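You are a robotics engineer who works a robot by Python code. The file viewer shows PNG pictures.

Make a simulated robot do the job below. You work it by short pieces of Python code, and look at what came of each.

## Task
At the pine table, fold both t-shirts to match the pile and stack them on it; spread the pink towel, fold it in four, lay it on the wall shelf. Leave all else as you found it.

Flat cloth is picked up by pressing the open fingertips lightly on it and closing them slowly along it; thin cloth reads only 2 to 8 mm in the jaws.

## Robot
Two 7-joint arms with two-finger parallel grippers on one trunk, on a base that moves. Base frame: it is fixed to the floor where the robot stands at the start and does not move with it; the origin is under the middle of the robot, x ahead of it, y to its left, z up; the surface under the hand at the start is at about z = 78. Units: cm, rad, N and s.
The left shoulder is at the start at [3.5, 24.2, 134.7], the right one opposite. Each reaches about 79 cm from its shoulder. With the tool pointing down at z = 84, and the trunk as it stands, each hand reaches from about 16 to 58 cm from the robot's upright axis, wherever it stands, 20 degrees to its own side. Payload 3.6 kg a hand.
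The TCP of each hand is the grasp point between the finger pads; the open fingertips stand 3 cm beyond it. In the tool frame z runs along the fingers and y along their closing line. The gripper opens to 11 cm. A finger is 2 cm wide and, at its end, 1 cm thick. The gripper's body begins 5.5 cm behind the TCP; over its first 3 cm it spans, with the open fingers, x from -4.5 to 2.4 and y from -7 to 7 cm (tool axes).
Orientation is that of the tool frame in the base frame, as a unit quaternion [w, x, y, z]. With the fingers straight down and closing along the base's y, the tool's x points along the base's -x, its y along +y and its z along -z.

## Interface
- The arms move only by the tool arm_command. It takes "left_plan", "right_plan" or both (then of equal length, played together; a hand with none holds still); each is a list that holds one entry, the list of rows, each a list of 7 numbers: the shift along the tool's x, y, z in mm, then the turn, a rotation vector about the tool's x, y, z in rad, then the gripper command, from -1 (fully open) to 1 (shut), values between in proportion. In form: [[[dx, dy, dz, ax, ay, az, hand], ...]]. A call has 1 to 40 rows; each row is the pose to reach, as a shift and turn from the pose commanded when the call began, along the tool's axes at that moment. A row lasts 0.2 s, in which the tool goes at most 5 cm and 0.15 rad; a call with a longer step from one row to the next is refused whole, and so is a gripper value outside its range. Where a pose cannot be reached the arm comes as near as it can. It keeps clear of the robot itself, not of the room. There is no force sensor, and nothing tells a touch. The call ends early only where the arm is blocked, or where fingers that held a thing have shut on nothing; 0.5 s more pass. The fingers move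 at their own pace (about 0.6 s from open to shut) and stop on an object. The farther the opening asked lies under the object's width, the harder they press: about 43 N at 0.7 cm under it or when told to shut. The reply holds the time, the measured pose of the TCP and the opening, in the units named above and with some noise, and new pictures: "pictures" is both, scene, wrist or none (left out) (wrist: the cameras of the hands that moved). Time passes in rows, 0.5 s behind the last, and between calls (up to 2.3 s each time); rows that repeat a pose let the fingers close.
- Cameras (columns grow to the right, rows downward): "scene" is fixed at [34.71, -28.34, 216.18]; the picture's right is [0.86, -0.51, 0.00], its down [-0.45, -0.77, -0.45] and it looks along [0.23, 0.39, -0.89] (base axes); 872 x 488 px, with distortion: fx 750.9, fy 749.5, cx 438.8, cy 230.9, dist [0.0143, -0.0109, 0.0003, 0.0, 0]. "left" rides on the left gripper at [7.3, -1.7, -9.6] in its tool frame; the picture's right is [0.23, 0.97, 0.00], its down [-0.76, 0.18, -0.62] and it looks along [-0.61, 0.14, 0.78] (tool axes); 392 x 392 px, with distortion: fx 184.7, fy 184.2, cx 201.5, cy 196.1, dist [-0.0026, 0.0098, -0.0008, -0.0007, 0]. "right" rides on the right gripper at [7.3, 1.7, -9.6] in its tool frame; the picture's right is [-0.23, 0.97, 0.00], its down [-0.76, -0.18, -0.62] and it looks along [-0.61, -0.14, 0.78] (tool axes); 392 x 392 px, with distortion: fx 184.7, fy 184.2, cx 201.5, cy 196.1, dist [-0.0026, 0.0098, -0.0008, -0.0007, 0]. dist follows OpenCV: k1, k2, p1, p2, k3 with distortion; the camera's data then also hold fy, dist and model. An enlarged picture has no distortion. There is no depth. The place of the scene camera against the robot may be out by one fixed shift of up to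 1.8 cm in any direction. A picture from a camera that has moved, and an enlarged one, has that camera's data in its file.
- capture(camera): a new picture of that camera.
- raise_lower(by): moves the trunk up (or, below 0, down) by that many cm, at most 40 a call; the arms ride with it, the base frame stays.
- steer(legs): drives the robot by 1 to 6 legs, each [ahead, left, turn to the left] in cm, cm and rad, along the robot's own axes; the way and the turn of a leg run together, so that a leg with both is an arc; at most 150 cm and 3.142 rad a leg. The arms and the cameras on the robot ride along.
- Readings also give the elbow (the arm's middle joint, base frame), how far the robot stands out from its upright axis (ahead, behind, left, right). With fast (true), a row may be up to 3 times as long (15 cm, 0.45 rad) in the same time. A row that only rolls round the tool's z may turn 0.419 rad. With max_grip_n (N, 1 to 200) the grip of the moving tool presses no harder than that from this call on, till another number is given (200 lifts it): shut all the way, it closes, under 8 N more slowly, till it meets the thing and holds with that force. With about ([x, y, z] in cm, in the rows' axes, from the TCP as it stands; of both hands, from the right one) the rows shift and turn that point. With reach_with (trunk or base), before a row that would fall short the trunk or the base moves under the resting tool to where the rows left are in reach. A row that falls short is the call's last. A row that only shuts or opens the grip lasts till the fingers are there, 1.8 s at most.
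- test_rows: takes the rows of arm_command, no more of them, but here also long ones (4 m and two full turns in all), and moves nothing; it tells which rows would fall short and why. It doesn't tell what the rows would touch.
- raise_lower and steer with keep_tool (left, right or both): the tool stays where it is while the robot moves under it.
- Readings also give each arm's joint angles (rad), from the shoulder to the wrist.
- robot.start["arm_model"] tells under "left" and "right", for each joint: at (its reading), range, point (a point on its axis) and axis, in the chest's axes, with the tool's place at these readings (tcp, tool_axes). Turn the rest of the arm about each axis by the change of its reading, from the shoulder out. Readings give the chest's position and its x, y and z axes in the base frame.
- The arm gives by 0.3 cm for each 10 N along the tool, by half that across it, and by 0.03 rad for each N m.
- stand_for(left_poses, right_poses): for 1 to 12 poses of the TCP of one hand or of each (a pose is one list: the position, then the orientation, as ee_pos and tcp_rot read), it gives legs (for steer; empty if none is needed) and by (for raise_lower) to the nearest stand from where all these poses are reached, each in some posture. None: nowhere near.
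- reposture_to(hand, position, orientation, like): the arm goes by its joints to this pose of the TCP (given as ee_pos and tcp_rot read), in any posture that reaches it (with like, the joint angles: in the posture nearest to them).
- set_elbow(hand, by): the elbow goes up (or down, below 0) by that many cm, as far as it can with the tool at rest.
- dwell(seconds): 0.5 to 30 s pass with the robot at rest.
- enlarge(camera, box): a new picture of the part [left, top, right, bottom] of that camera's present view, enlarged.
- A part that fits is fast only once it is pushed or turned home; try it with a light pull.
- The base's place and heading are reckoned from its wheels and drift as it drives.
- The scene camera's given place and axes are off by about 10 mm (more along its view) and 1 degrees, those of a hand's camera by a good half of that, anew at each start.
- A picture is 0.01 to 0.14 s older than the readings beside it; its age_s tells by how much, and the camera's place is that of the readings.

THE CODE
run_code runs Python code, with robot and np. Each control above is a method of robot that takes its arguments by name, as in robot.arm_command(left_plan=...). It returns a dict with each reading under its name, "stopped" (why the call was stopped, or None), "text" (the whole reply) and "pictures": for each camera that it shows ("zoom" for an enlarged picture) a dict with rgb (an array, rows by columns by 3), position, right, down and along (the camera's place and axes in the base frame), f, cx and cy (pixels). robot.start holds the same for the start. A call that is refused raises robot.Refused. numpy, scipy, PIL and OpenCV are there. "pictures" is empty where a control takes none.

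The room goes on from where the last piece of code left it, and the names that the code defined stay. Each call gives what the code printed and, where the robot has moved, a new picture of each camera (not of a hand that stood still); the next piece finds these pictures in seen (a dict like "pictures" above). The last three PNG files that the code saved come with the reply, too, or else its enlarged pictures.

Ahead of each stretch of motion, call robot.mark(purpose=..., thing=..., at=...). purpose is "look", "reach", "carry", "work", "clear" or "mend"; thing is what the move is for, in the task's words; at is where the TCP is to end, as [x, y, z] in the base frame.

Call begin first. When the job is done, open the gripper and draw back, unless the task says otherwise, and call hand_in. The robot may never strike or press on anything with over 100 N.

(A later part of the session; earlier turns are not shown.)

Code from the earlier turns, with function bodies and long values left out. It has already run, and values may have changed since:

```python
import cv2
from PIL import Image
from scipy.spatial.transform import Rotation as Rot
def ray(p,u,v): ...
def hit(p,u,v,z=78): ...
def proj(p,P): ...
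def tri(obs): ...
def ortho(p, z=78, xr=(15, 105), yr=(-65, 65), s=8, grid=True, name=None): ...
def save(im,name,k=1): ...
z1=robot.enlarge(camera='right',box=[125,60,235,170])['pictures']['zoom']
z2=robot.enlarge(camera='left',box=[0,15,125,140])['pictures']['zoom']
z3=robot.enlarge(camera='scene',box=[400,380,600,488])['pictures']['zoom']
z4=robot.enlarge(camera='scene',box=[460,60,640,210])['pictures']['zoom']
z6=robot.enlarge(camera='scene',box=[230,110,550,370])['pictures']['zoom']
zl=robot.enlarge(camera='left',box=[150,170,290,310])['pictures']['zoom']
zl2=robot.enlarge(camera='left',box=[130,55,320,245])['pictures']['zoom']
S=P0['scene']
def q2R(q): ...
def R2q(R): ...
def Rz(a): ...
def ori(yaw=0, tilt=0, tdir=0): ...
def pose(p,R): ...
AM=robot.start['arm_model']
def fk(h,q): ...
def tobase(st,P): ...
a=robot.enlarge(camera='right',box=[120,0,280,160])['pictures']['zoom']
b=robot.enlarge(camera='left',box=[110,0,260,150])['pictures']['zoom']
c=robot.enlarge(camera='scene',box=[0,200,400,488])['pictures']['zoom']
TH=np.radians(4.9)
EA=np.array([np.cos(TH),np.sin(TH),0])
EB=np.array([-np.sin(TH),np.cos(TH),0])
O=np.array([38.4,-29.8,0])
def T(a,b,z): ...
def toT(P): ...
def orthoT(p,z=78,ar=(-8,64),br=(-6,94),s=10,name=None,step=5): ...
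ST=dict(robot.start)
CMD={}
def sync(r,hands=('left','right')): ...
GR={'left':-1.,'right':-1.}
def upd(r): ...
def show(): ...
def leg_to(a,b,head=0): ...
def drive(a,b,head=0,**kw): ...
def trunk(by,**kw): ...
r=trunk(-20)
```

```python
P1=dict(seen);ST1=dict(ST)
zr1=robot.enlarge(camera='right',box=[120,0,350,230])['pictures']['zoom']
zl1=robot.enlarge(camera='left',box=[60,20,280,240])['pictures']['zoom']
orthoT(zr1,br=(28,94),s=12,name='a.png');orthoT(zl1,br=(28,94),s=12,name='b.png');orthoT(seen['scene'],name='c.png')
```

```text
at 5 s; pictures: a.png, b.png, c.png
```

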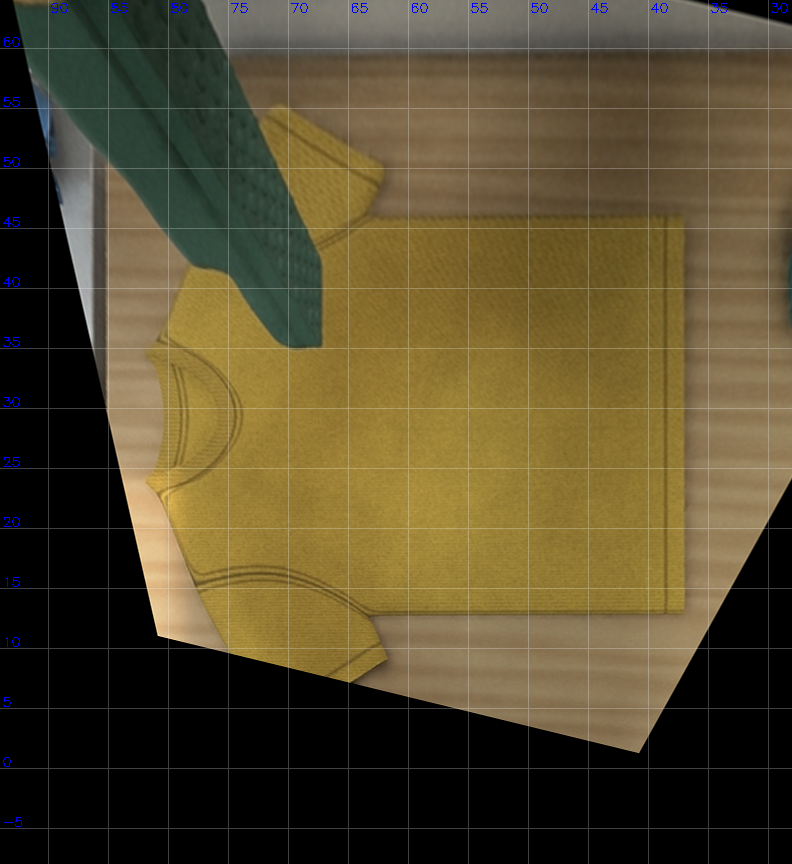

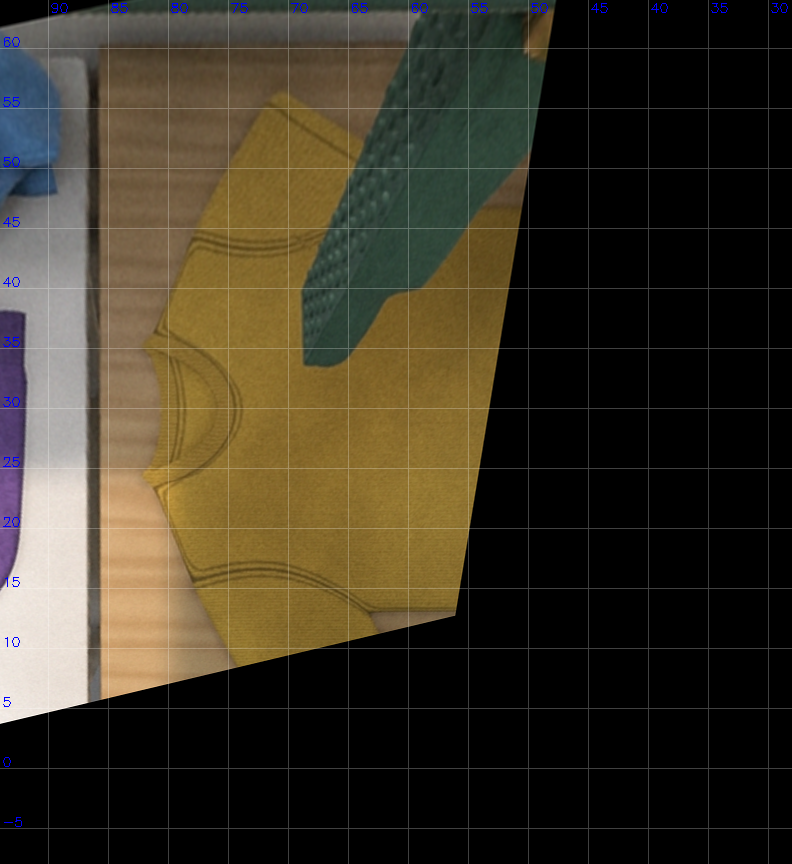

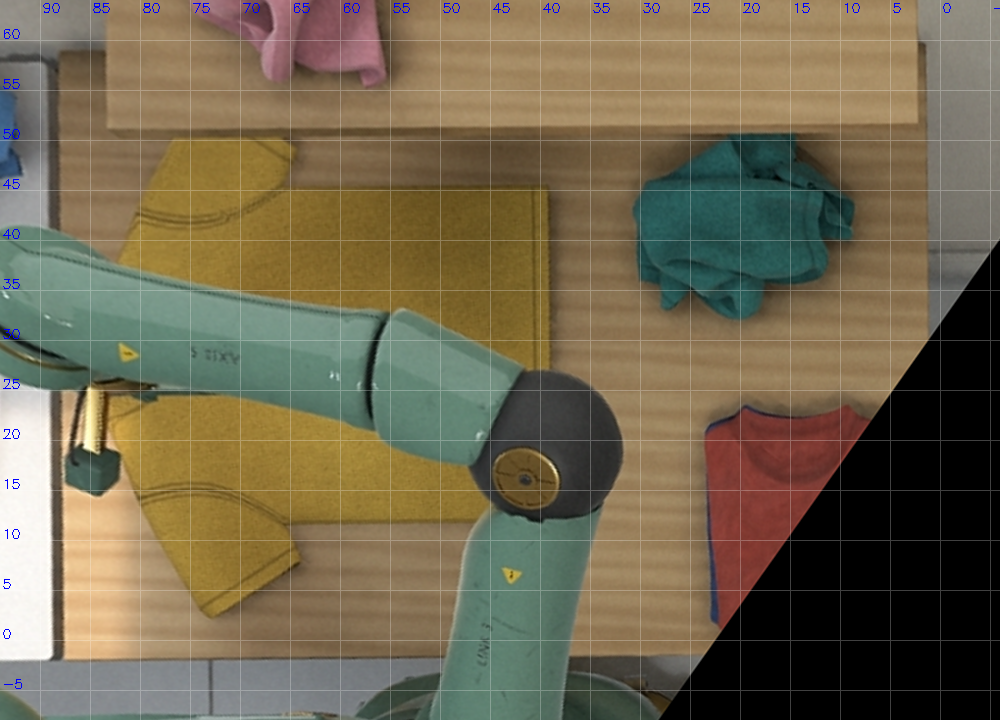

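```python
from scipy.optimize import least_squares
pairs=[((45.5,39.2),(46.4,37)),((2.2,72.8),(3.8,70.7)),((7.9,64.0),(9.3,61.8)),((11.7,65.2),(13.1,63.2)),((49,64.5),(50.5,62)),((45,65.7),(46.4,63.2)),((-2,87.8),(-.2,85.5)),((58.9,88.2),(60,85.6)),((59.6,1.5),(60,-0.1))]
CAL=[(T(*t,78),proj(S,T(*s,78))[0],1.) for s,t in pairs]
def zpix(z,u,v,base):
    return proj(base,np.array(z['position'])+100*ray(z,u,v))[0]
CAL.append((np.array([39.54,18.5,134.2]),zpix(z6,205,198,S),0.4))
SX=np.zeros(6)
def fixs(p,x=None):
    x=SX if x is None else x
    R=Rot.from_rotvec(x[3:]).as_matrix();q=dict(p)
    q['position']=np.array(p['position'])+x[:3]
    for k in('right','down','along'): q[k]=R@np.array(p[k])
    return q
def fitS():
    global SX
    f=lambda x:np.concatenate([w*(proj(fixs(S,x),P)[0]-uv) for P,uv,w in CAL]+[x[:3]/1.0,x[3:]/0.017])
    o=least_squares(f,np.zeros(6));SX=o.x;print(SX[:3],np.degrees(SX[3:]),o.fun)
fitS()
print('shelf',[ (toT(X),e) for X,e in [tri([(fixs(z4),38,184),(zl,163,176)]),tri([(fixs(z4),40,205),(zl,163,165)])]])
print([toT(hit(fixs(S),u,v,114)) for u,v in [(429,116),(531,56),(794,321),(685,411)]])
print('collar',tri([(z1,199,335),(z2,177,320),(fixs(z3),607,402)]))

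def oriT(yaw=0,tilt=0,tdir=0): return Rz(np.degrees(TH))@ori(yaw,tilt,tdir)
def chestf(st=None):
    st=st or ST;return np.array(st['chest position']),np.array(st['chest axes']).T
def ik(h,P,R,q0,st=None,it=60,null=0.0):
    c,C=chestf(st);Pt=C.T@(np.array(P)-c);Rt=C.T@R;q=np.array(q0,float);rg=np.array(AM[h]['range'])
    for i in range(it):
        p,Rr,pts,ax=fk(h,q);e=np.r_[(Pt-p)/30,Rot.from_matrix(Rt@Rr.T).as_rotvec()]
        if np.linalg.norm(e)<1e-3 and (null==0 or i>15): break
        J=np.vstack([np.cross(ax,p-pts).T/30,ax.T])
        Ji=J.T@np.linalg.inv(J@J.T+1e-3*np.eye(6));dq=Ji@e
        if null:
            u=(q-rg.mean(1))/(np.diff(rg)[:,0]/2);dq+=(np.eye(7)-np.linalg.pinv(J)@J)@(-null*u**7)
        n=np.abs(dq).max()
        if n>0.3:dq*=0.3/n
        q=np.clip(q+dq,rg[:,0],rg[:,1])
    p,Rr,pts,ax=fk(h,q);err=np.linalg.norm(Pt-p)+30*np.linalg.norm(Rot.from_matrix(Rt@Rr.T).as_rotvec())
    return q,err,toT(c+pts@C.T)
def sols(h,P,R,n=60,st=None):
    rg=np.array(AM[h]['range']);out=[];rs=np.random.RandomState(0)
    for i in range(n):
        q,e,pts=ik(h,P,R,rs.uniform(rg[:,0],rg[:,1]),st,null=0.1)
        if e<0.3 and not any(np.abs(q-o[0]).max()<0.5 for o in out): out.append((q,np.min(np.minimum(q-rg[:,0],rg[:,1]-q)),pts[3]))
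    return sorted(out,key=lambda o:-o[1])
for h,P,R in(('left',T(21.3,78,81),oriT(-90)),('right',T(21.3,38.5,81),oriT(90))):
    print(h)
    for o in sols(h,P,R): print(o[0],round(o[1],2),o[2])
```

```text
[ 0.28 -0.01 -1.1 ] [-0.45 -0.32 -0.63] [ 0.44  0.74 -0.14  0.17  0.17  1.01 -0.37 -0.02  1.89 -0.5   1.41 -0.1  -0.24  0.11 -0.86 -0.36 -1.7  -0.62 -0.53 -0.62  0.28 -0.01 -1.1  -0.46 -0.33 -0.65]
shelf [(array([ 38.49,  60.91, 112.62]), [0.304313659296193, 0.30431365929619114]), (array([ 38.56,  60.86, 111.  ]), [0.43911632593878835, 0.4391163259388101])]
[array([ 38.07,  59.75, 114.  ]), array([ 59.38,  59.66, 114.  ]), array([ 59.57,   0.79, 114.  ]), array([ 37.95,   0.64, 114.  ])]
collar (array([ 61.64, -20.05,  81.34]), [0.14356978980013146, 0.31212987879395276, 0.2372486450126435])
left
[ 1.56  0.79 -1.82  1.98 -2.3   1.52  2.37] 0.53 [  9.92 103.   109.13]
[ 1.2   0.8  -1.37  1.98  1.73 -1.86  0.17] 0.53 [  7.09 103.12 102.34]
[ 1.97  0.62 -2.35  1.98 -1.96  1.05  2.62] 0.21 [ 13.13  99.06 118.11]
[ 1.99  0.6  -2.38  1.98  1.75 -1.03  0.04] 0.19 [ 13.27  98.73 118.56]
[ 0.6   0.46 -0.56  1.98  1.86 -2.75  0.38] 0.11 [ 0.53 95.11 89.27]
[ 0.59  0.43 -0.54  1.98  2.54  2.81  1.05] 0.05 [ 0.28 94.51 88.85]
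[ 0.95  0.74 -1.06  1.98 -2.85  2.11  1.9 ] 0.01 [  4.93 101.77  97.61]
[-1.13  2.57  0.72  1.98 -1.91  0.98  2.65] 0.0 [ 13.51  98.1  119.32]
right
[ 1.55  0.81 -1.8   1.98 -2.31  1.53  2.35] 0.53 [  9.47  13.64 108.96]
[ 1.22  0.82 -1.39  1.98  1.72 -1.83  0.15] 0.53 [  6.96  13.51 102.93]
[ 1.97  0.63 -2.36  1.98 -1.96  1.05  2.6 ] 0.21 [ 12.82  17.56 118.12]
[ 1.99  0.62 -2.39  1.98  1.75 -1.02  0.02] 0.18 [ 13.    17.96 118.67]
[ 0.6   0.47 -0.55  1.98  1.87 -2.75  0.36] 0.12 [ 0.29 21.66 89.3 ]
[ 0.58  0.44 -0.52  1.98  2.54  2.81  1.04] 0.06 [ 0.06 22.27 88.87]
[ 0.94  0.75 -1.05  1.98 -2.85  2.11  1.89] 0.01 [ 4.57 14.97 97.62]
[-1.11  2.57  0.69  1.98 -1.89  0.95  2.64] 0.0 [ 13.37  18.93 119.83]
at 5 s; pictures: none, as the robot has not moved
```

```python
from scipy.interpolate import PchipInterpolator
from scipy.spatial.transform import Slerp
def gcmd(w): return float(np.clip(1-2*w/11,-1,1))
def plan(paths,v=20.,w=0.6,ease=True,nmin=2):
    """paths: {hand:[(P,R,opening or None),...]} same number of waypoints; returns {hand:[(P,R,g)...]}"""
    K=len(next(iter(paths.values())));W={}
    for h,wp in paths.items():
        Ps=[CMD[h][0]];Rs=[CMD[h][1]];gs=[GR[h]]
        for p,R,o in wp:
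            Ps.append(Ps[-1] if p is None else np.array(p,float));Rs.append(Rs[-1] if R is None else R);gs.append(gs[-1] if o is None else gcmd(o))
        W[h]=(np.array(Ps),Rot.from_matrix(np.array(Rs)),np.array(gs))
    vs=np.broadcast_to(v,(K,))
    dur=np.array([max(max(np.linalg.norm(W[h][0][k+1]-W[h][0][k])/vs[k],(W[h][1][k+1]*W[h][1][k].inv()).magnitude()/w,0.05) for h in W) for k in range(K)])
    tt=np.r_[0,np.cumsum(dur)]
    n=max(nmin,int(np.ceil(tt[-1]/0.2))+(2 if ease else 0))
    while True:
        sp=np.ones(n)
        if ease and n>=4: sp[0]=sp[-1]=0.35;sp[1]=sp[-2]=0.75
        s=np.minimum(np.cumsum(sp)/sp.sum()*tt[-1],tt[-1]);out={};ok=True
        for h,(Ps,Rs,gs) in W.items():
            p=PchipInterpolator(tt,Ps)(s) if K>1 else Ps[0]+np.outer(s/tt[-1],Ps[1]-Ps[0])
            R=Slerp(tt,Rs)(s);g=np.interp(s,tt,gs)
            out[h]=[(p[i],R[i].as_matrix(),float(g[i])) for i in range(n)]
            pp=np.vstack([Ps[:1],p]);RR=Rot.concatenate([Rs[0],R])
            if np.linalg.norm(np.diff(pp,axis=0),axis=1).max()>4.8 or (RR[1:]*RR[:-1].inv()).magnitude().max()>0.145: ok=False
        if ok: return out
        n+=1
def rows_of(h,seq):
    P,R=CMD[h]
    return [[*map(float,10*R.T@(p-P)),*map(float,Rot.from_matrix(R.T@Rr).as_rotvec()),float(g)] for p,Rr,g in seq]
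def test(pl):
    n=len(next(iter(pl.values())));idx=np.unique(np.linspace(0,n-1,min(n,40)).round().astype(int))
    r=robot.test_rows(**{h+'_plan':[rows_of(h,[s[i] for i in idx])] for h,s in pl.items()});return r['text']
def run(pl,quiet=False,**kw):
    n=len(next(iter(pl.values())))
    for i in range(0,n,40):
        r=robot.arm_command(**{h+'_plan':[rows_of(h,s[i:i+40])] for h,s in pl.items()},**kw);upd(r)
        bad=r['stopped'] is not None
        for h,s in pl.items():
            p,R,g=s[i:i+40][-1];CMD[h]=(p,R);GR[h]=g
            if np.linalg.norm(np.array(r[h+'_ee_pos'])-p)>1.2: bad=True
        if bad:
            print('!!',r['text']);sync(r,pl.keys());return False
    if not quiet:
        for h in pl: print(h,'cmd',toT(CMD[h][0]),'err',toT(ST[h+'_ee_pos'])-toT(CMD[h][0]),'gap',ST[h+'_finger_gap'],'q',np.array(ST[h+'_joint angles']))
    return True
def mark(p,thing,at): robot.mark(purpose=p,thing=thing,at=[round(float(x),1) for x in at])
def shelfdist(p):
    lo=np.array([38.3,0.3,110.8]);hi=np.array([62,61.2,113.5]);return float(np.linalg.norm(np.maximum(0,np.maximum(lo-p,p-hi))))
def check(h,seq,q=None,st=None,every=1):
    q=np.array(ST[h+'_joint angles']) if q is None else q;rg=np.array(AM[h]['range'])
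    for P,R,*_ in seq[::every]:
        q,e,pts=ik(h,P,R,q,st,null=0.1)
        fa=min(shelfdist(pts[3]+(pts[5]-pts[3])*t) for t in np.linspace(0,1,8))
        print(h[0],toT(P),'err %.1f'%e,q,'marg %.2f'%np.min(np.minimum(q-rg[:,0],rg[:,1]-q)),'elb',pts[3],'shelf %.1f'%fa)
    return q
qn=np.array([1.22,0.82,-1.39,1.98,1.72,-1.83,0.15])
check('right',[(T(a_,38.5,z_),oriT(90,t_)) for a_,z_,t_ in[(21,81,0),(19,98,10),(10,110,20),(3,115,25),(12,108,20),(22,98,15),(30,89,10),(37,82,0)]],qn)
print([toT(hit(fixs(seen['scene']),u,v,z_)) for u,v,z_ in[(180,240,112),(215,300,105),(240,345,100),(215,300,95)]])
```

```text
r [21.  38.5 81. ] err 0.0 [ 1.22  0.83 -1.41  1.99  1.72 -1.82  0.15] marg 0.52 elb [  6.92  13.38 103.09] shelf 20.4
r [19.  38.5 98. ] err 0.0 [ 1.68  0.94 -1.4   2.32  2.11 -2.02  0.47] marg 0.20 elb [  7.42  10.95 113.34] shelf 22.8
r [ 10.   38.5 110. ] err 4.8 [ 2.38  1.01 -1.52  2.51  2.52 -1.94  0.65] marg 0.00 elb [  2.08   9.55 125.75] shelf 36.5
r [  3.   38.5 115. ] err 9.5 [ 2.69  1.01 -1.36  2.51  2.86 -1.98  0.77] marg 0.00 elb [ -2.59   9.37 129.99] shelf 44.1
r [ 12.   38.5 108. ] err 3.8 [ 2.31  1.   -1.59  2.51  2.38 -1.9   0.61] marg 0.00 elb [  2.96   9.61 124.59] shelf 33.9
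r [22.  38.5 98. ] err 0.0 [ 1.89  0.93 -1.66  2.27  1.95 -1.78  0.33] marg 0.25 elb [  7.53  11.17 117.09] shelf 21.4
r [30.  38.5 89. ] err 0.0 [ 1.63  0.78 -1.63  1.85  1.78 -1.65  0.03] marg 0.66 elb [ 10.74  14.6  111.33] shelf 12.0
r [37.  38.5 82. ] err 0.0 [ 1.5   0.51 -1.57  1.24  1.89 -1.64 -0.34] marg 0.91 elb [ 14.29  21.6  107.12] shelf 9.9
[array([ -5.1 ,  64.41, 112.  ]), array([ -5.66,  56.14, 105.  ]), array([ -6.23,  49.53, 100.  ]), array([-5.87, 61.08, 95.  ])]
at 5 s; pictures: none, as the robot has not moved
```

```python
for tl in (0,8):
    check('right',[(T(a_,38.5,z_),oriT(90,t_)) for a_,z_,t_ in[(21,81,0),(19,98,0),(12,110,tl),(7,115,tl),(14,110,tl),(24,100,tl),(34,90,10),(42,82,15)]],qn);print()
print(robot.stand_for(right_poses=[pose(T(a_,38.5,z_),oriT(90,t_)) for a_,z_,t_ in[(21,81,0),(7,115,5),(14,110,5),(42,82,15)]])['text'])
```

```text
r [21.  38.5 81. ] err 0.0 [ 1.22  0.83 -1.41  1.99  1.72 -1.82  0.15] marg 0.52 elb [  6.92  13.38 103.09] shelf 20.4
r [19.  38.5 98. ] err 0.0 [ 1.72  0.9  -1.44  2.19  2.3  -2.05  0.41] marg 0.32 elb [  8.3   11.74 114.13] shelf 19.6
r [ 12.   38.5 110. ] err 0.0 [ 2.26  0.94 -1.56  2.32  2.78 -2.06  0.53] marg 0.09 elb [  4.67  10.83 124.58] shelf 30.5
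r [  7.   38.5 115. ] err 7.1 [ 2.72  0.94 -1.79  2.35  2.86 -1.96  0.43] marg 0.00 elb [ -1.07  10.84 131.12] shelf 37.5
r [ 14.   38.5 110. ] err 0.0 [ 2.43  0.91 -1.79  2.25  2.71 -1.92  0.34] marg 0.15 elb [  3.68  11.48 127.41] shelf 28.8
r [ 24.   38.5 100. ] err 0.0 [ 2.04  0.82 -1.77  1.98  2.32 -1.81  0.13] marg 0.53 elb [  9.3   13.59 120.49] shelf 15.3
r [34.  38.5 90. ] err 0.0 [ 1.7   0.7  -1.68  1.67  1.84 -1.6  -0.09] marg 0.84 elb [ 12.32  16.5  112.82] shelf 7.9
r [42.  38.5 82. ] err 0.0 [ 1.49  0.5  -1.59  1.22  1.6  -1.38 -0.39] marg 0.91 elb [ 14.35  21.82 106.96] shelf 10.5

r [21.  38.5 81. ] err 0.0 [ 1.22  0.83 -1.41  1.99  1.72 -1.82  0.15] marg 0.52 elb [  6.92  13.38 103.09] shelf 20.4
r [19.  38.5 98. ] err 0.0 [ 1.72  0.9  -1.44  2.19  2.3  -2.05  0.41] marg 0.32 elb [  8.3   11.74 114.13] shelf 19.6
r [ 12.   38.5 110. ] err 0.0 [ 2.25  0.97 -1.5   2.4   2.67 -2.05  0.58] marg 0.11 elb [  4.24  10.36 124.23] shelf 32.7
r [  7.   38.5 115. ] err 2.5 [ 2.66  0.97 -1.65  2.43  2.86 -1.97  0.53] marg 0.00 elb [ -0.77  10.25 130.01] shelf 39.6
r [ 14.   38.5 110. ] err 0.0 [ 2.39  0.95 -1.7   2.34  2.59 -1.92  0.42] marg 0.17 elb [  3.38  10.75 126.45] shelf 31.0
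r [ 24.   38.5 100. ] err 0.0 [ 2.    0.86 -1.71  2.09  2.16 -1.79  0.21] marg 0.42 elb [  8.54  12.53 119.46] shelf 17.8
r [34.  38.5 90. ] err 0.0 [ 1.68  0.7  -1.65  1.67  1.84 -1.62 -0.09] marg 0.84 elb [ 12.25  16.46 112.29] shelf 7.9
r [42.  38.5 82. ] err 0.0 [ 1.48  0.51 -1.56  1.22  1.59 -1.4  -0.39] marg 0.91 elb [ 14.24  21.82 106.58] shelf 10.5

legs: []
by: -10.0
at 5 s; pictures: scene
```

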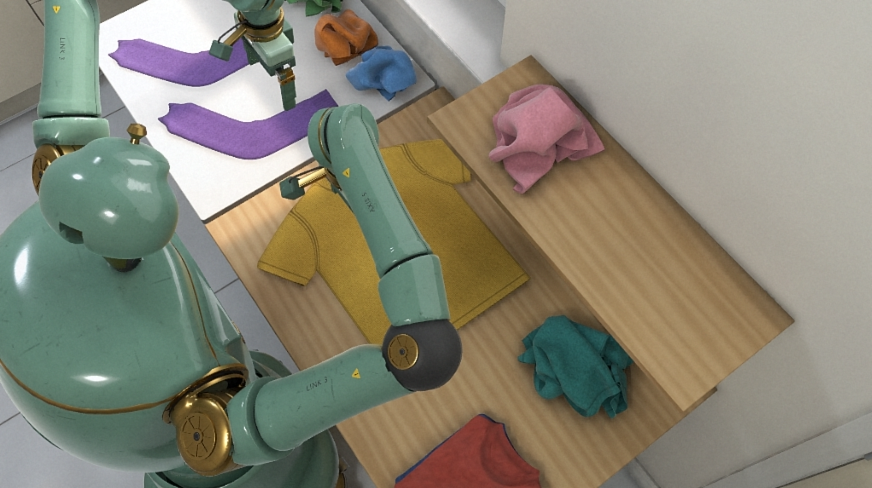

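```python
mark('reach','yellow t-shirt',T(21.2,38.5,81))
r=robot.reposture_to(hand='right',position=[float(x) for x in T(21.2,38.5,88)],orientation=R2q(oriT(90)),like=[1.4,0.87,-1.4,2.1,1.9,-1.9,0.25]);upd(r);sync(r);show()
mark('reach','yellow t-shirt',T(21.2,78.2,81))
pl=plan({'left':[(T(21.2,78.2,84),oriT(-90),5)],'right':[(T(21.2,38.5,84),oriT(90),5)]},v=25,w=0.7)
print(test(pl));run(pl)
```

```text
left T [ 21.31  83.77 113.25] gap 10.99 q [ 2.59  0.84 -2.08  1.86  2.86 -2.    1.55] elbT [  2.93 104.33 130.41]
right T [ 33.94  59.4  118.29] gap 10.39 q [ 1.76  0.69 -1.44  1.97  0.55 -0.39 -0.75] elbT [ 12.68  16.88 114.99]
base T [-21.94  58.94] head 0.0 chest [-15.37  58.67 114.87] bow 10.6 t 8.6 stopped stopped (right hand): the arm was blocked; the commanded pose is now the measured one
every row is in reach
left cmd [21.2 78.2 84. ] err [ 0.13 -0.02 -0.01] gap 4.99 q [ 1.63  0.81 -1.82  2.02  1.8  -1.56  0.14]
right cmd [21.2 38.5 84. ] err [-0.23 -0.52  0.18] gap 5.11 q [ 1.72  0.82 -1.93  2.03  1.82 -1.5   0.13]
at 13 s; pictures: scene, right, left
```

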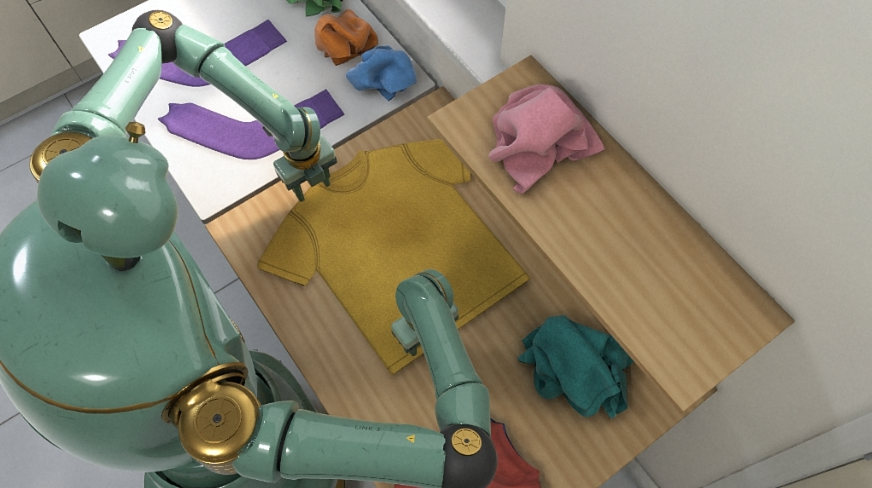

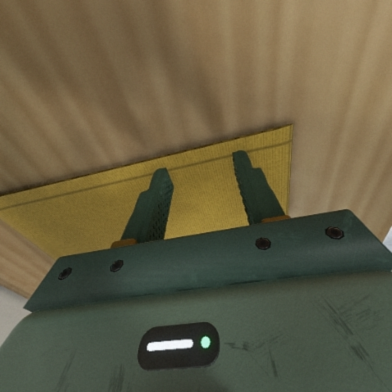

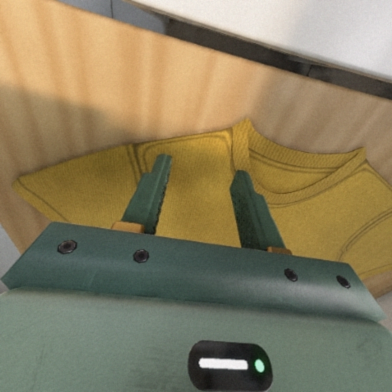

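```python
orthoT(seen['left'],ar=(5,40),br=(65,90),s=20,name='a.png');orthoT(seen['right'],ar=(5,40),br=(28,53),s=20,name='b.png')
zz=robot.enlarge(camera='scene',box=[400,60,640,210])['pictures']['zoom'];save(zz['rgb'],'c.png')
def tips(h,st=None):
    st=st or ST;P=np.array(st[h+'_ee_pos']);R=q2R(st[h+'_tcp_rot']);g=st[h+'_finger_gap']/2
    return np.array([P+R@np.array([x,s*g,3]) for s in(-1,1) for x in(1,-1)])
for h in('left','right'): print(proj(seen[h],tips(h)))
```

```text
[[171.03 152.61]
 [167.83 175.21]
 [235.5  166.32]
 [227.39 186.8 ]]
[[165.83 165.69]
 [174.06 186.19]
 [231.72 151.64]
 [234.93 174.29]]
at 13 s; pictures: a.png, b.png, c.png
```

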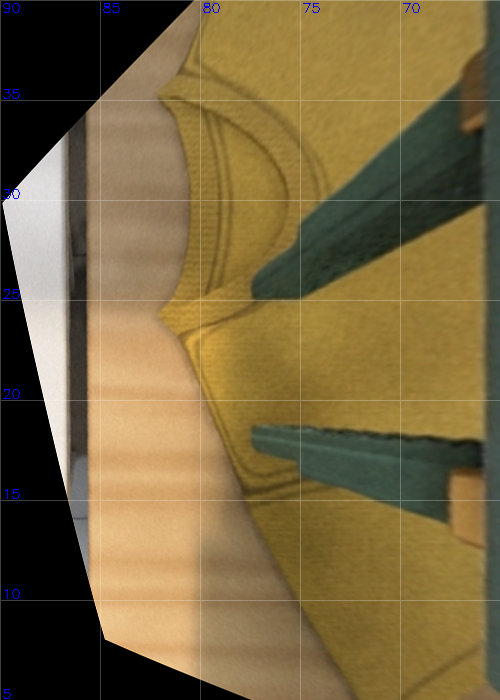

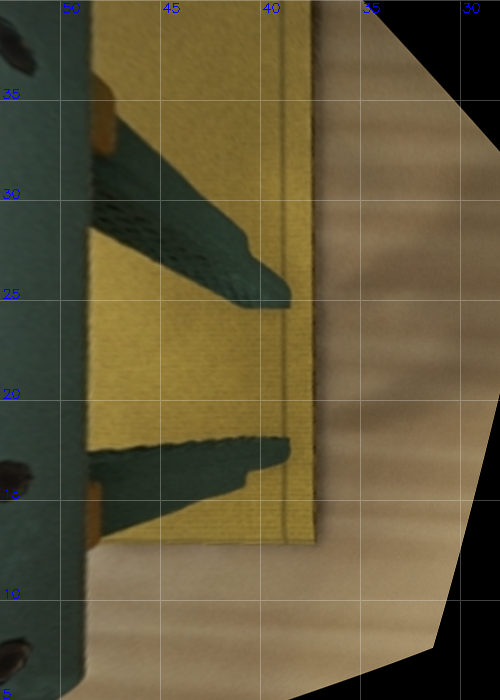

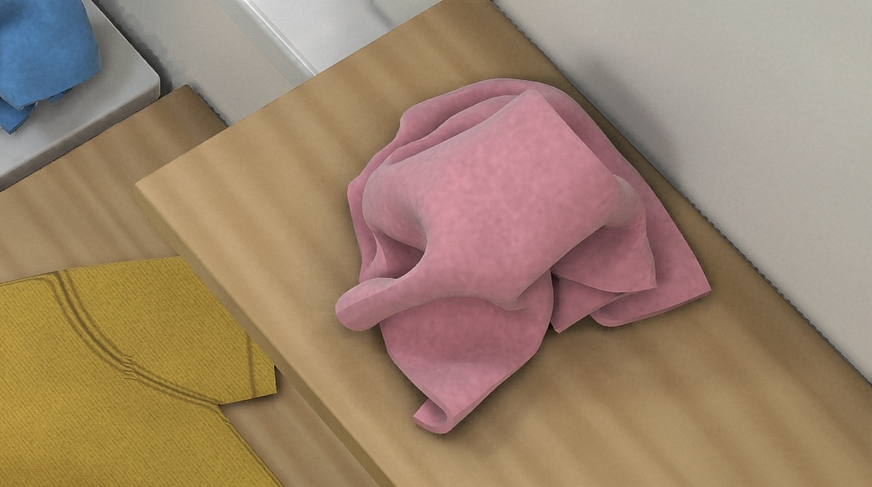

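```python
mark('reach','yellow t-shirt',T(21.2,78.4,81))
for z_ in (81.6,81.2):
    ok=run(plan({'left':[(T(21.2,78.4,z_),None,None)],'right':[(T(21.2,38.7,z_),None,None)]},v=5))
    if not ok: break
```

```text
left cmd [21.2 78.4 81.6] err [ 0.07 -0.04  0.03] gap 4.99 q [ 1.58  0.8  -1.83  1.99  1.73 -1.52  0.12]
right cmd [21.2 38.7 81.6] err [-0.23 -0.59  0.22] gap 5.11 q [ 1.67  0.81 -1.93  2.    1.75 -1.46  0.12]
left cmd [21.2 78.4 81.2] err [ 0.08 -0.02  0.26] gap 4.99 q [ 1.57  0.8  -1.83  1.99  1.72 -1.52  0.12]
right cmd [21.2 38.7 81.2] err [-0.23 -0.58  0.23] gap 5.02 q [ 1.66  0.8  -1.93  1.99  1.74 -1.46  0.11]
at 15 s; pictures: scene, right, left
```

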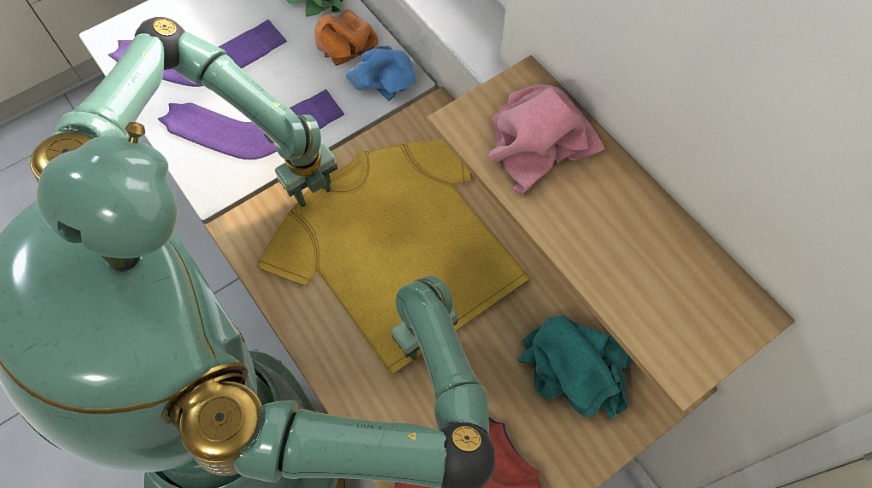

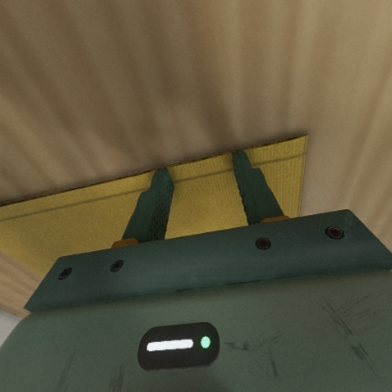

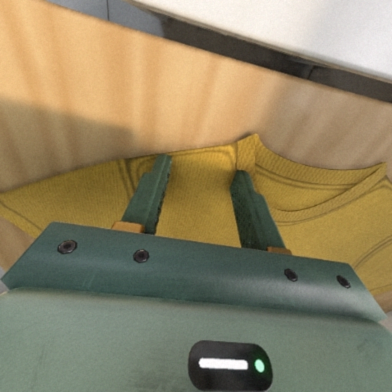

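```python
print(np.degrees(Rot.from_matrix(q2R(ST['right_tcp_rot'])@CMD['right'][1].T).as_rotvec()),np.degrees(Rot.from_matrix(q2R(ST['left_tcp_rot'])@CMD['left'][1].T).as_rotvec()))
sync(ST,['right'])
run(plan({'right':[(T(21.2,38.6,81.05),oriT(90),None)]},v=5))
```

```text
[-1.    0.61 -0.77] [ 0.18 -0.48  0.04]
right cmd [21.2  38.6  81.05] err [ 0.01 -0.07  0.21] gap 5.02 q [ 1.64  0.8  -1.93  1.99  1.72 -1.44  0.09]
at 16 s; pictures: scene, right
```

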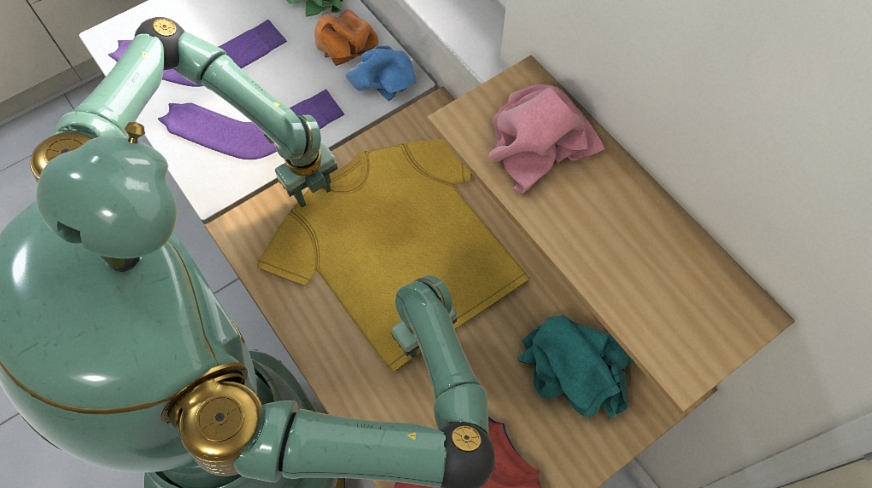

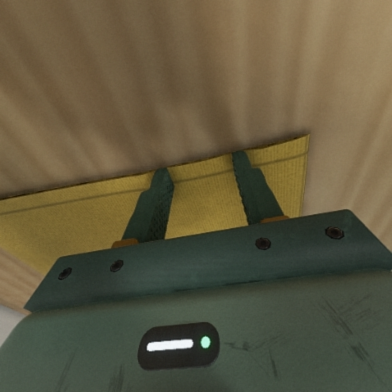

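```python
def grip(ws,n=None,**kw):
    # ws: {hand: opening}; slow ramp at the present pose
    n=n or max(2,int(np.ceil(max(abs(gcmd(w_)-GR[h]) for h,w_ in ws.items())*5.5/0.7)))
    return run({h:[(CMD[h][0],CMD[h][1],GR[h]+(gcmd(w_)-GR[h])*(i+1)/n) for i in range(n)] for h,w_ in ws.items()},**kw)
def zoom(cam,box,name=None):
    z=robot.enlarge(camera=cam,box=box)['pictures']['zoom']
    if cam=='scene': z=fixs(z)
    if name: save(z['rgb'],name)
    return z
mark('work','yellow t-shirt',T(21.2,78.4,81.2))
grip({'left':0,'right':0})
zoom('left',[140,110,270,240],'a.png');zoom('right',[140,110,270,240],'b.png');
```

```text
left cmd [21.2 78.4 81.2] err [ 0.11 -0.01  0.26] gap 0.36 q [ 1.57  0.81 -1.82  1.99  1.72 -1.51  0.11]
right cmd [21.2  38.6  81.05] err [0.02 0.01 0.22] gap 0.36 q [ 1.64  0.8  -1.92  1.99  1.72 -1.43  0.09]
at 20 s; pictures: scene, right, left, a.png, b.png
```

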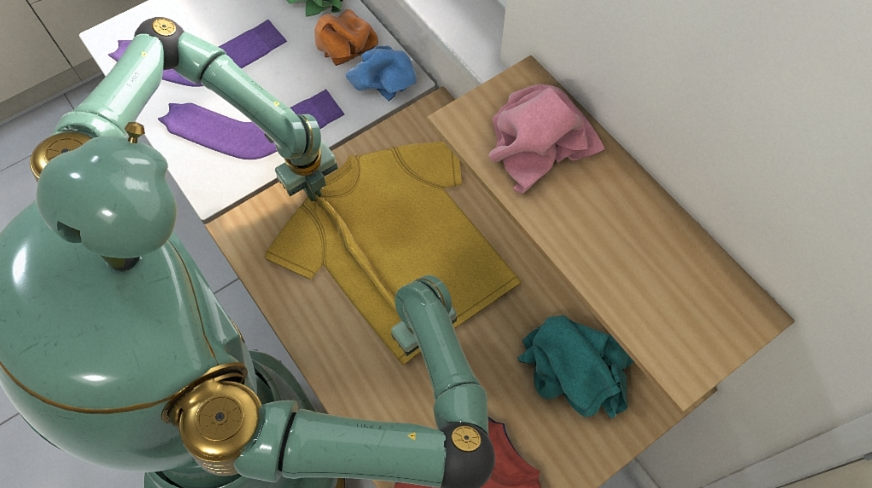

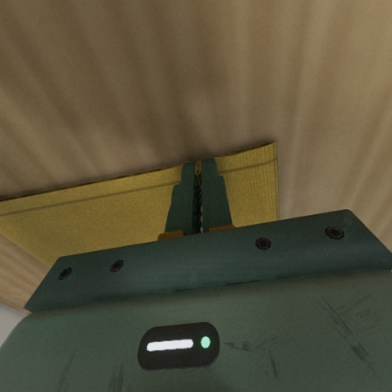

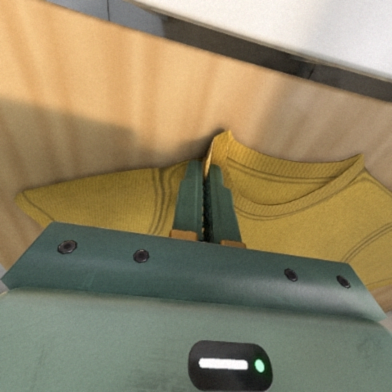

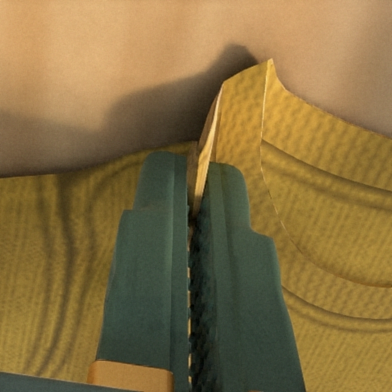

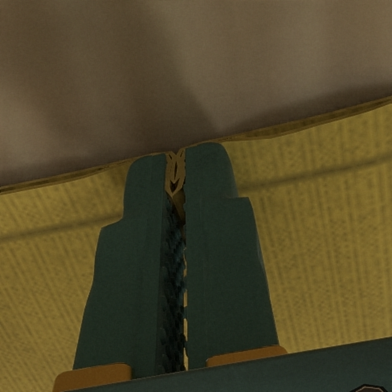

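```python
mark('work','yellow t-shirt',T(7,78.4,115))
trunk(9);show()
if ST['stopped'] is None:
    pl=plan({h:[(T(19,b_,100),oriT(y_,0),None),(T(13,b_,110),oriT(y_,5),None),(T(6.5,b_,115.5),oriT(y_,10),None)] for h,b_,y_ in(('left',78.4,-90),('right',38.6,90))},v=14)
    t=test(pl);print(t)
    if t.startswith('every'): run(pl)
```

```text
left T [21.29 78.38 90.12] gap 0.36 q [ 1.4   0.77 -1.69  1.87  1.75 -1.59  0.04] elbT [  7.09 102.56 116.7 ]
right T [21.27 38.57 89.96] gap 0.36 q [ 1.43  0.78 -1.74  1.88  1.74 -1.56  0.03] elbT [  7.27  14.53 117.29]
base T [-21.94  58.96] head 0.0 chest [-18.02  58.63 123.93] bow 6.1 t 21.3 stopped None
left hand would fall short: row 12, 13 (row 12: joint 4 at its end (1 is at the shoulder); short by 1.5 cm and 0.017 rad; the last pose is in reach with the trunk moved by -5.0 cm; with reach_with the robot looks for a place from which the rows are in reach)
right hand would fall short: row 12, 13 (row 12: joint 4 at its end (1 is at the shoulder); short by 1.6 cm and 0.017 rad; the last pose is in reach with the trunk moved by -5.0 cm; with reach_with the robot looks for a place from which the rows are in reach)
at 22 s; pictures: scene, right, left
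```

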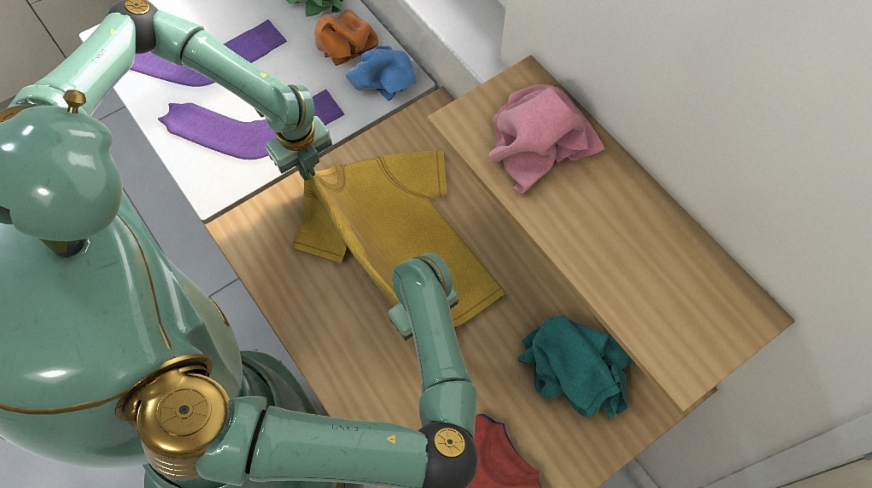

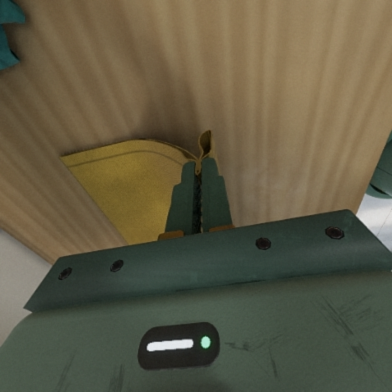

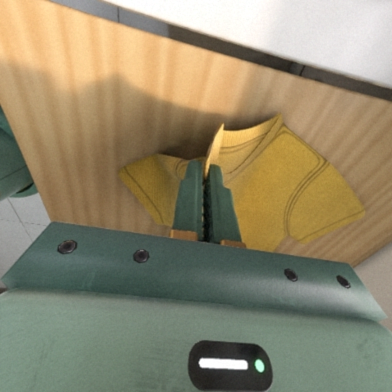

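```python
for tl in(3,0,-3):
    pl=plan({h:[(T(19,b_,100),oriT(y_,0),None),(T(13,b_,110),oriT(y_,tl/2),None),(T(6.5,b_,115.5),oriT(y_,tl),None)] for h,b_,y_ in(('left',78.4,-90),('right',38.6,90))},v=14)
    t=test(pl);print(tl,t)
    if t.startswith('every'):
        run(pl);break
```

```text
3 every row is in reach
left cmd [  6.5  78.4 115.5] err [-0.02 -0.17  0.1 ] gap 0.36 q [ 2.17  0.96 -1.6   2.49  2.61 -1.92  0.58]
right cmd [  6.5  38.6 115.5] err [0.03 0.02 0.07] gap 0.36 q [ 2.19  0.99 -1.62  2.5   2.61 -1.91  0.55]
at 25 s; pictures: scene, right, left
```

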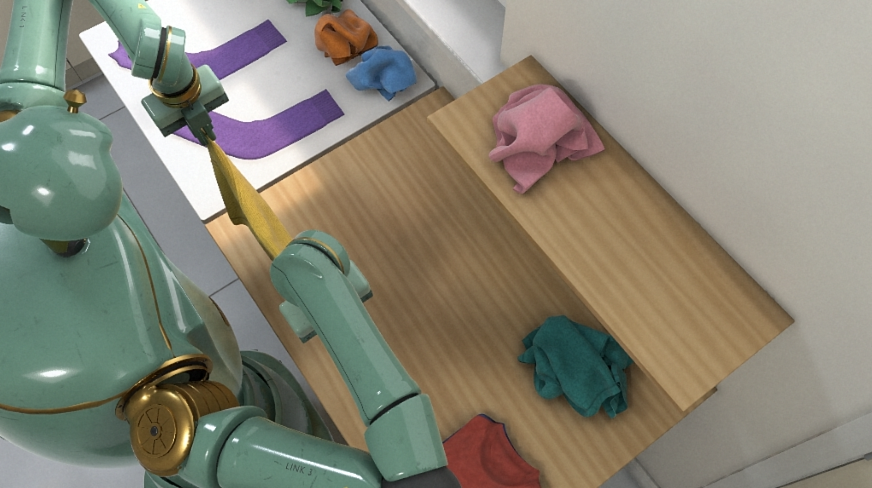

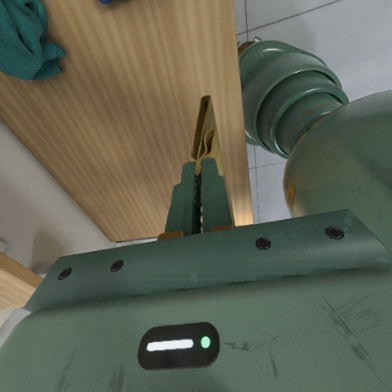

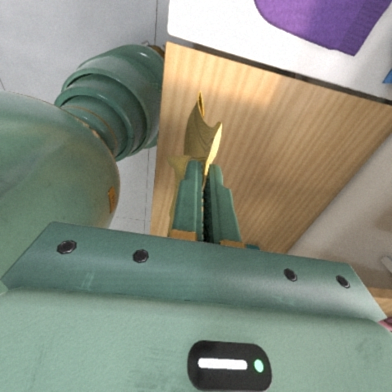

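```python
pl=plan({h:[(T(12,b_,112),oriT(y_,5),None),(T(21,b_,103),oriT(y_,15),None),(T(31,b_,92),oriT(y_,20),None),(T(37.5,b_,85),oriT(y_,16),None),(T(41,b_,82),oriT(y_,10),None)] for h,b_,y_ in(('left',78.4,-90),('right',38.6,90))},v=12)
print(test(pl));check('right',pl['right'],every=2);check('right',pl['right'][-1:]);
```

```text
every row is in reach
r [  7.21  38.6  115.11] err 0.0 [ 2.2   0.98 -1.67  2.49  2.56 -1.88  0.52] marg 0.02 elb [  1.12  10.08 133.33] shelf 38.2
r [ 10.61  38.6  113.01] err 0.0 [ 2.11  0.97 -1.7   2.42  2.41 -1.86  0.45] marg 0.10 elb [  2.35  10.44 131.83] shelf 34.5
r [ 14.12  38.6  110.2 ] err 0.0 [ 1.99  0.95 -1.71  2.35  2.23 -1.82  0.39] marg 0.17 elb [  3.6   10.81 129.67] shelf 30.8
r [ 17.33  38.6  106.95] err 0.0 [ 1.85  0.93 -1.7   2.29  2.02 -1.77  0.34] marg 0.23 elb [  4.6   11.16 127.08] shelf 27.4
r [ 20.45  38.6  103.58] err 0.0 [ 1.72  0.91 -1.68  2.21  1.82 -1.72  0.29] marg 0.30 elb [  5.38  11.65 124.32] shelf 24.1
r [ 23.56  38.6  100.26] err 0.0 [ 1.59  0.87 -1.66  2.1   1.68 -1.66  0.21] marg 0.41 elb [  6.14  12.48 121.72] shelf 20.7
r [26.61 38.6  96.87] err 0.0 [ 1.49  0.82 -1.63  1.97  1.55 -1.58  0.11] marg 0.55 elb [  6.82  13.59 119.21] shelf 17.6
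r [29.65 38.6  93.48] err 0.0 [ 1.39  0.76 -1.59  1.82  1.44 -1.49  0.01] marg 0.70 elb [  7.45  15.   116.78] shelf 14.9
r [32.71 38.6  90.1 ] err 0.0 [ 1.32  0.68 -1.56  1.62  1.39 -1.41 -0.12] marg 0.89 elb [  8.32  17.07 114.65] shelf 12.1
r [35.77 38.6  86.73] err 0.0 [ 1.26  0.57 -1.53  1.37  1.4  -1.34 -0.28] marg 0.97 elb [  9.42  20.02 112.73] shelf 10.0
r [39.06 38.6  83.6 ] err 0.0 [ 1.23  0.41 -1.48  1.01  1.48 -1.29 -0.53] marg 0.81 elb [ 10.92  24.8  111.19] shelf 9.4
r [41.  38.6 82. ] err 0.0 [ 1.22  0.24 -1.42  0.66  1.55 -1.28 -0.75] marg 0.62 elb [ 11.97  29.79 110.67] shelf 9.7
r [41.  38.6 82. ] err 0.0 [ 1.25  0.25 -1.5   0.66  1.6  -1.25 -0.75] marg 0.62 elb [ 12.18  29.74 111.16] shelf 9.6
at 27 s; pictures: scene
```

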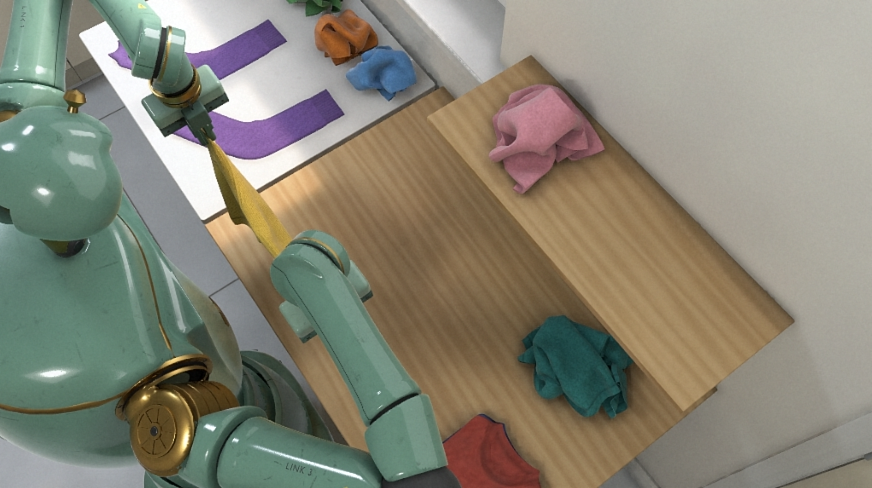

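```python
mark('work','yellow t-shirt',T(40,78.4,82))
pl=plan({h:[(T(12,b_,112),oriT(y_,5),None),(T(21,b_,103),oriT(y_,15),None),(T(31,b_,92),oriT(y_,20),None),(T(37,b_,85),oriT(y_,16),None),(T(40,b_,82),oriT(y_,10),None)] for h,b_,y_ in(('left',78.4,-90),('right',38.6,90))},v=12)
run(pl)
def top(name='a.png',z=78.4,**k): return orthoT(fixs(robot.capture(camera='scene')['pictures']['scene']),z=z,name=name,**k)
top();
```

```text
left cmd [40.  78.4 82. ] err [-0.04  0.15  0.13] gap 0.36 q [ 1.25  0.3  -1.53  0.78  1.59 -1.26 -0.67]
right cmd [40.  38.6 82. ] err [-0.14 -0.04 -0.02] gap 0.36 q [ 1.26  0.31 -1.56  0.79  1.62 -1.25 -0.67]
at 32 s; pictures: scene, right, left, a.png
```

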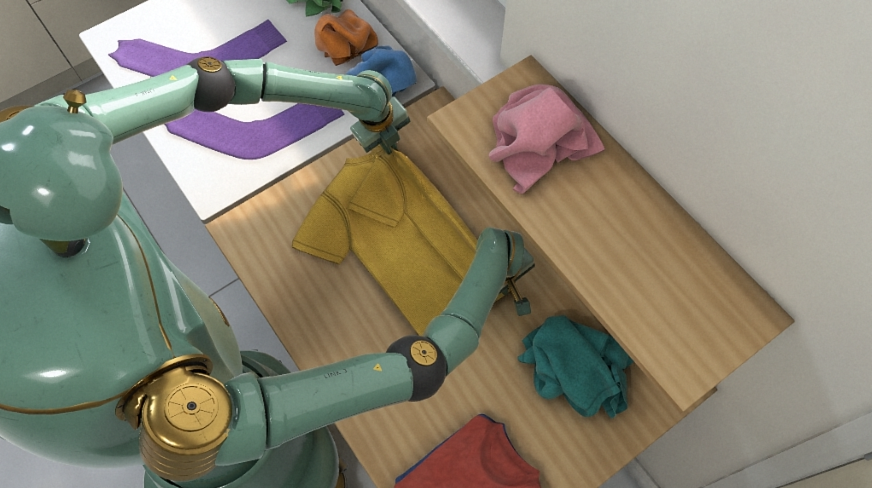

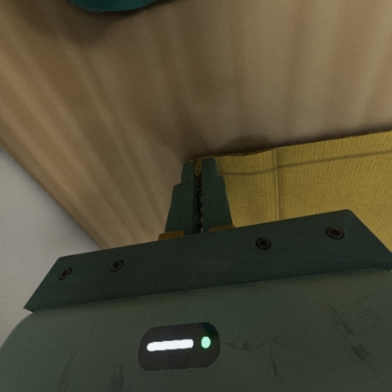

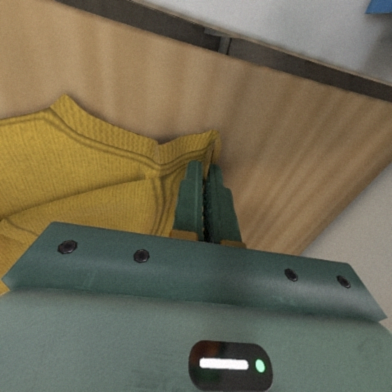

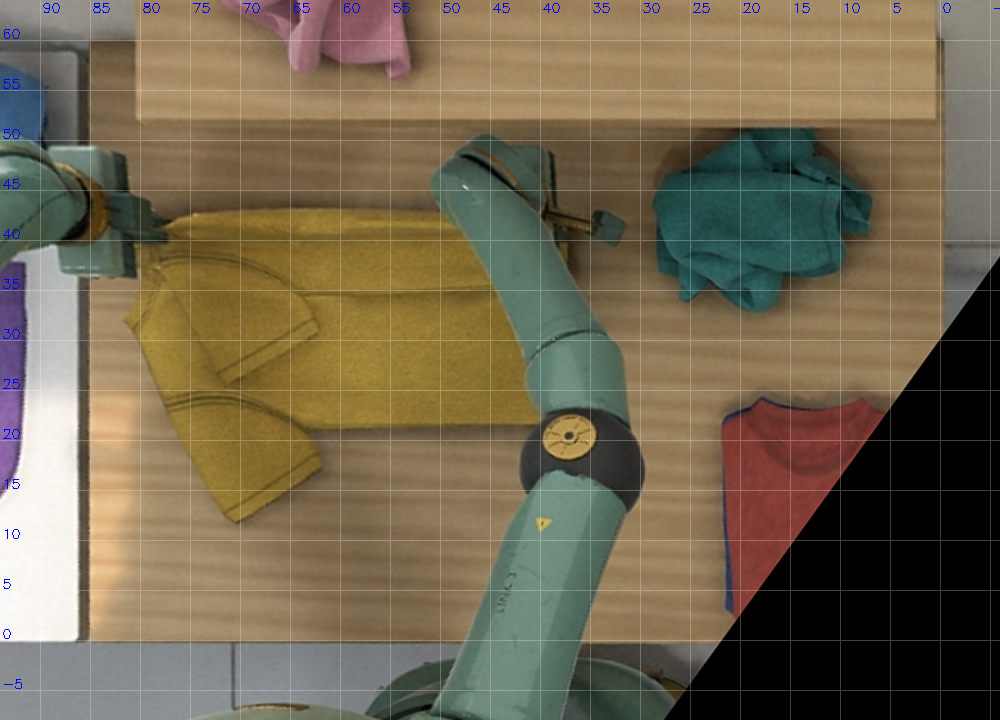

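```python
zs=zoom('scene',[280,130,540,340],'a.png');zoom('right',[160,110,300,250],'b.png');zoom('left',[40,70,250,280],'c.png');
```

```text
at 32 s; pictures: a.png, b.png, c.png
```

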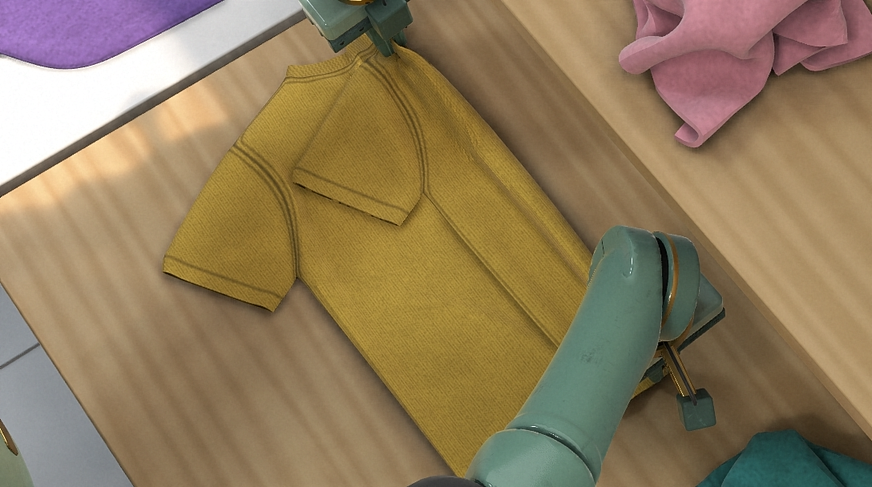

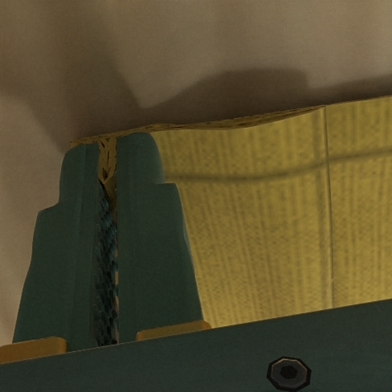

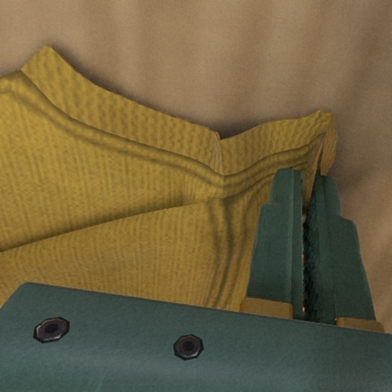

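```python
mark('work','yellow t-shirt',T(43,78.4,81.8))
pl=plan({h:[(T(43,b_,81.8),oriT(y_,15),None)] for h,b_,y_ in(('left',78.4,-90),('right',38.6,90))},v=6)
t=test(pl);print(t)
if t.startswith('every'): run(pl)
top();zoom('right',[160,110,300,250],'b.png');
```

```text
every row is in reach
left cmd [43.  78.4 81.8] err [-0.1   0.14  0.19] gap 0.36 q [ 1.25  0.2  -1.51  0.57  1.54 -1.14 -0.79]
right cmd [43.  38.6 81.8] err [-0.18 -0.06  0.05] gap 0.36 q [ 1.25  0.21 -1.53  0.59  1.57 -1.13 -0.8 ]
at 33 s; pictures: scene, right, left, a.png, b.png
```

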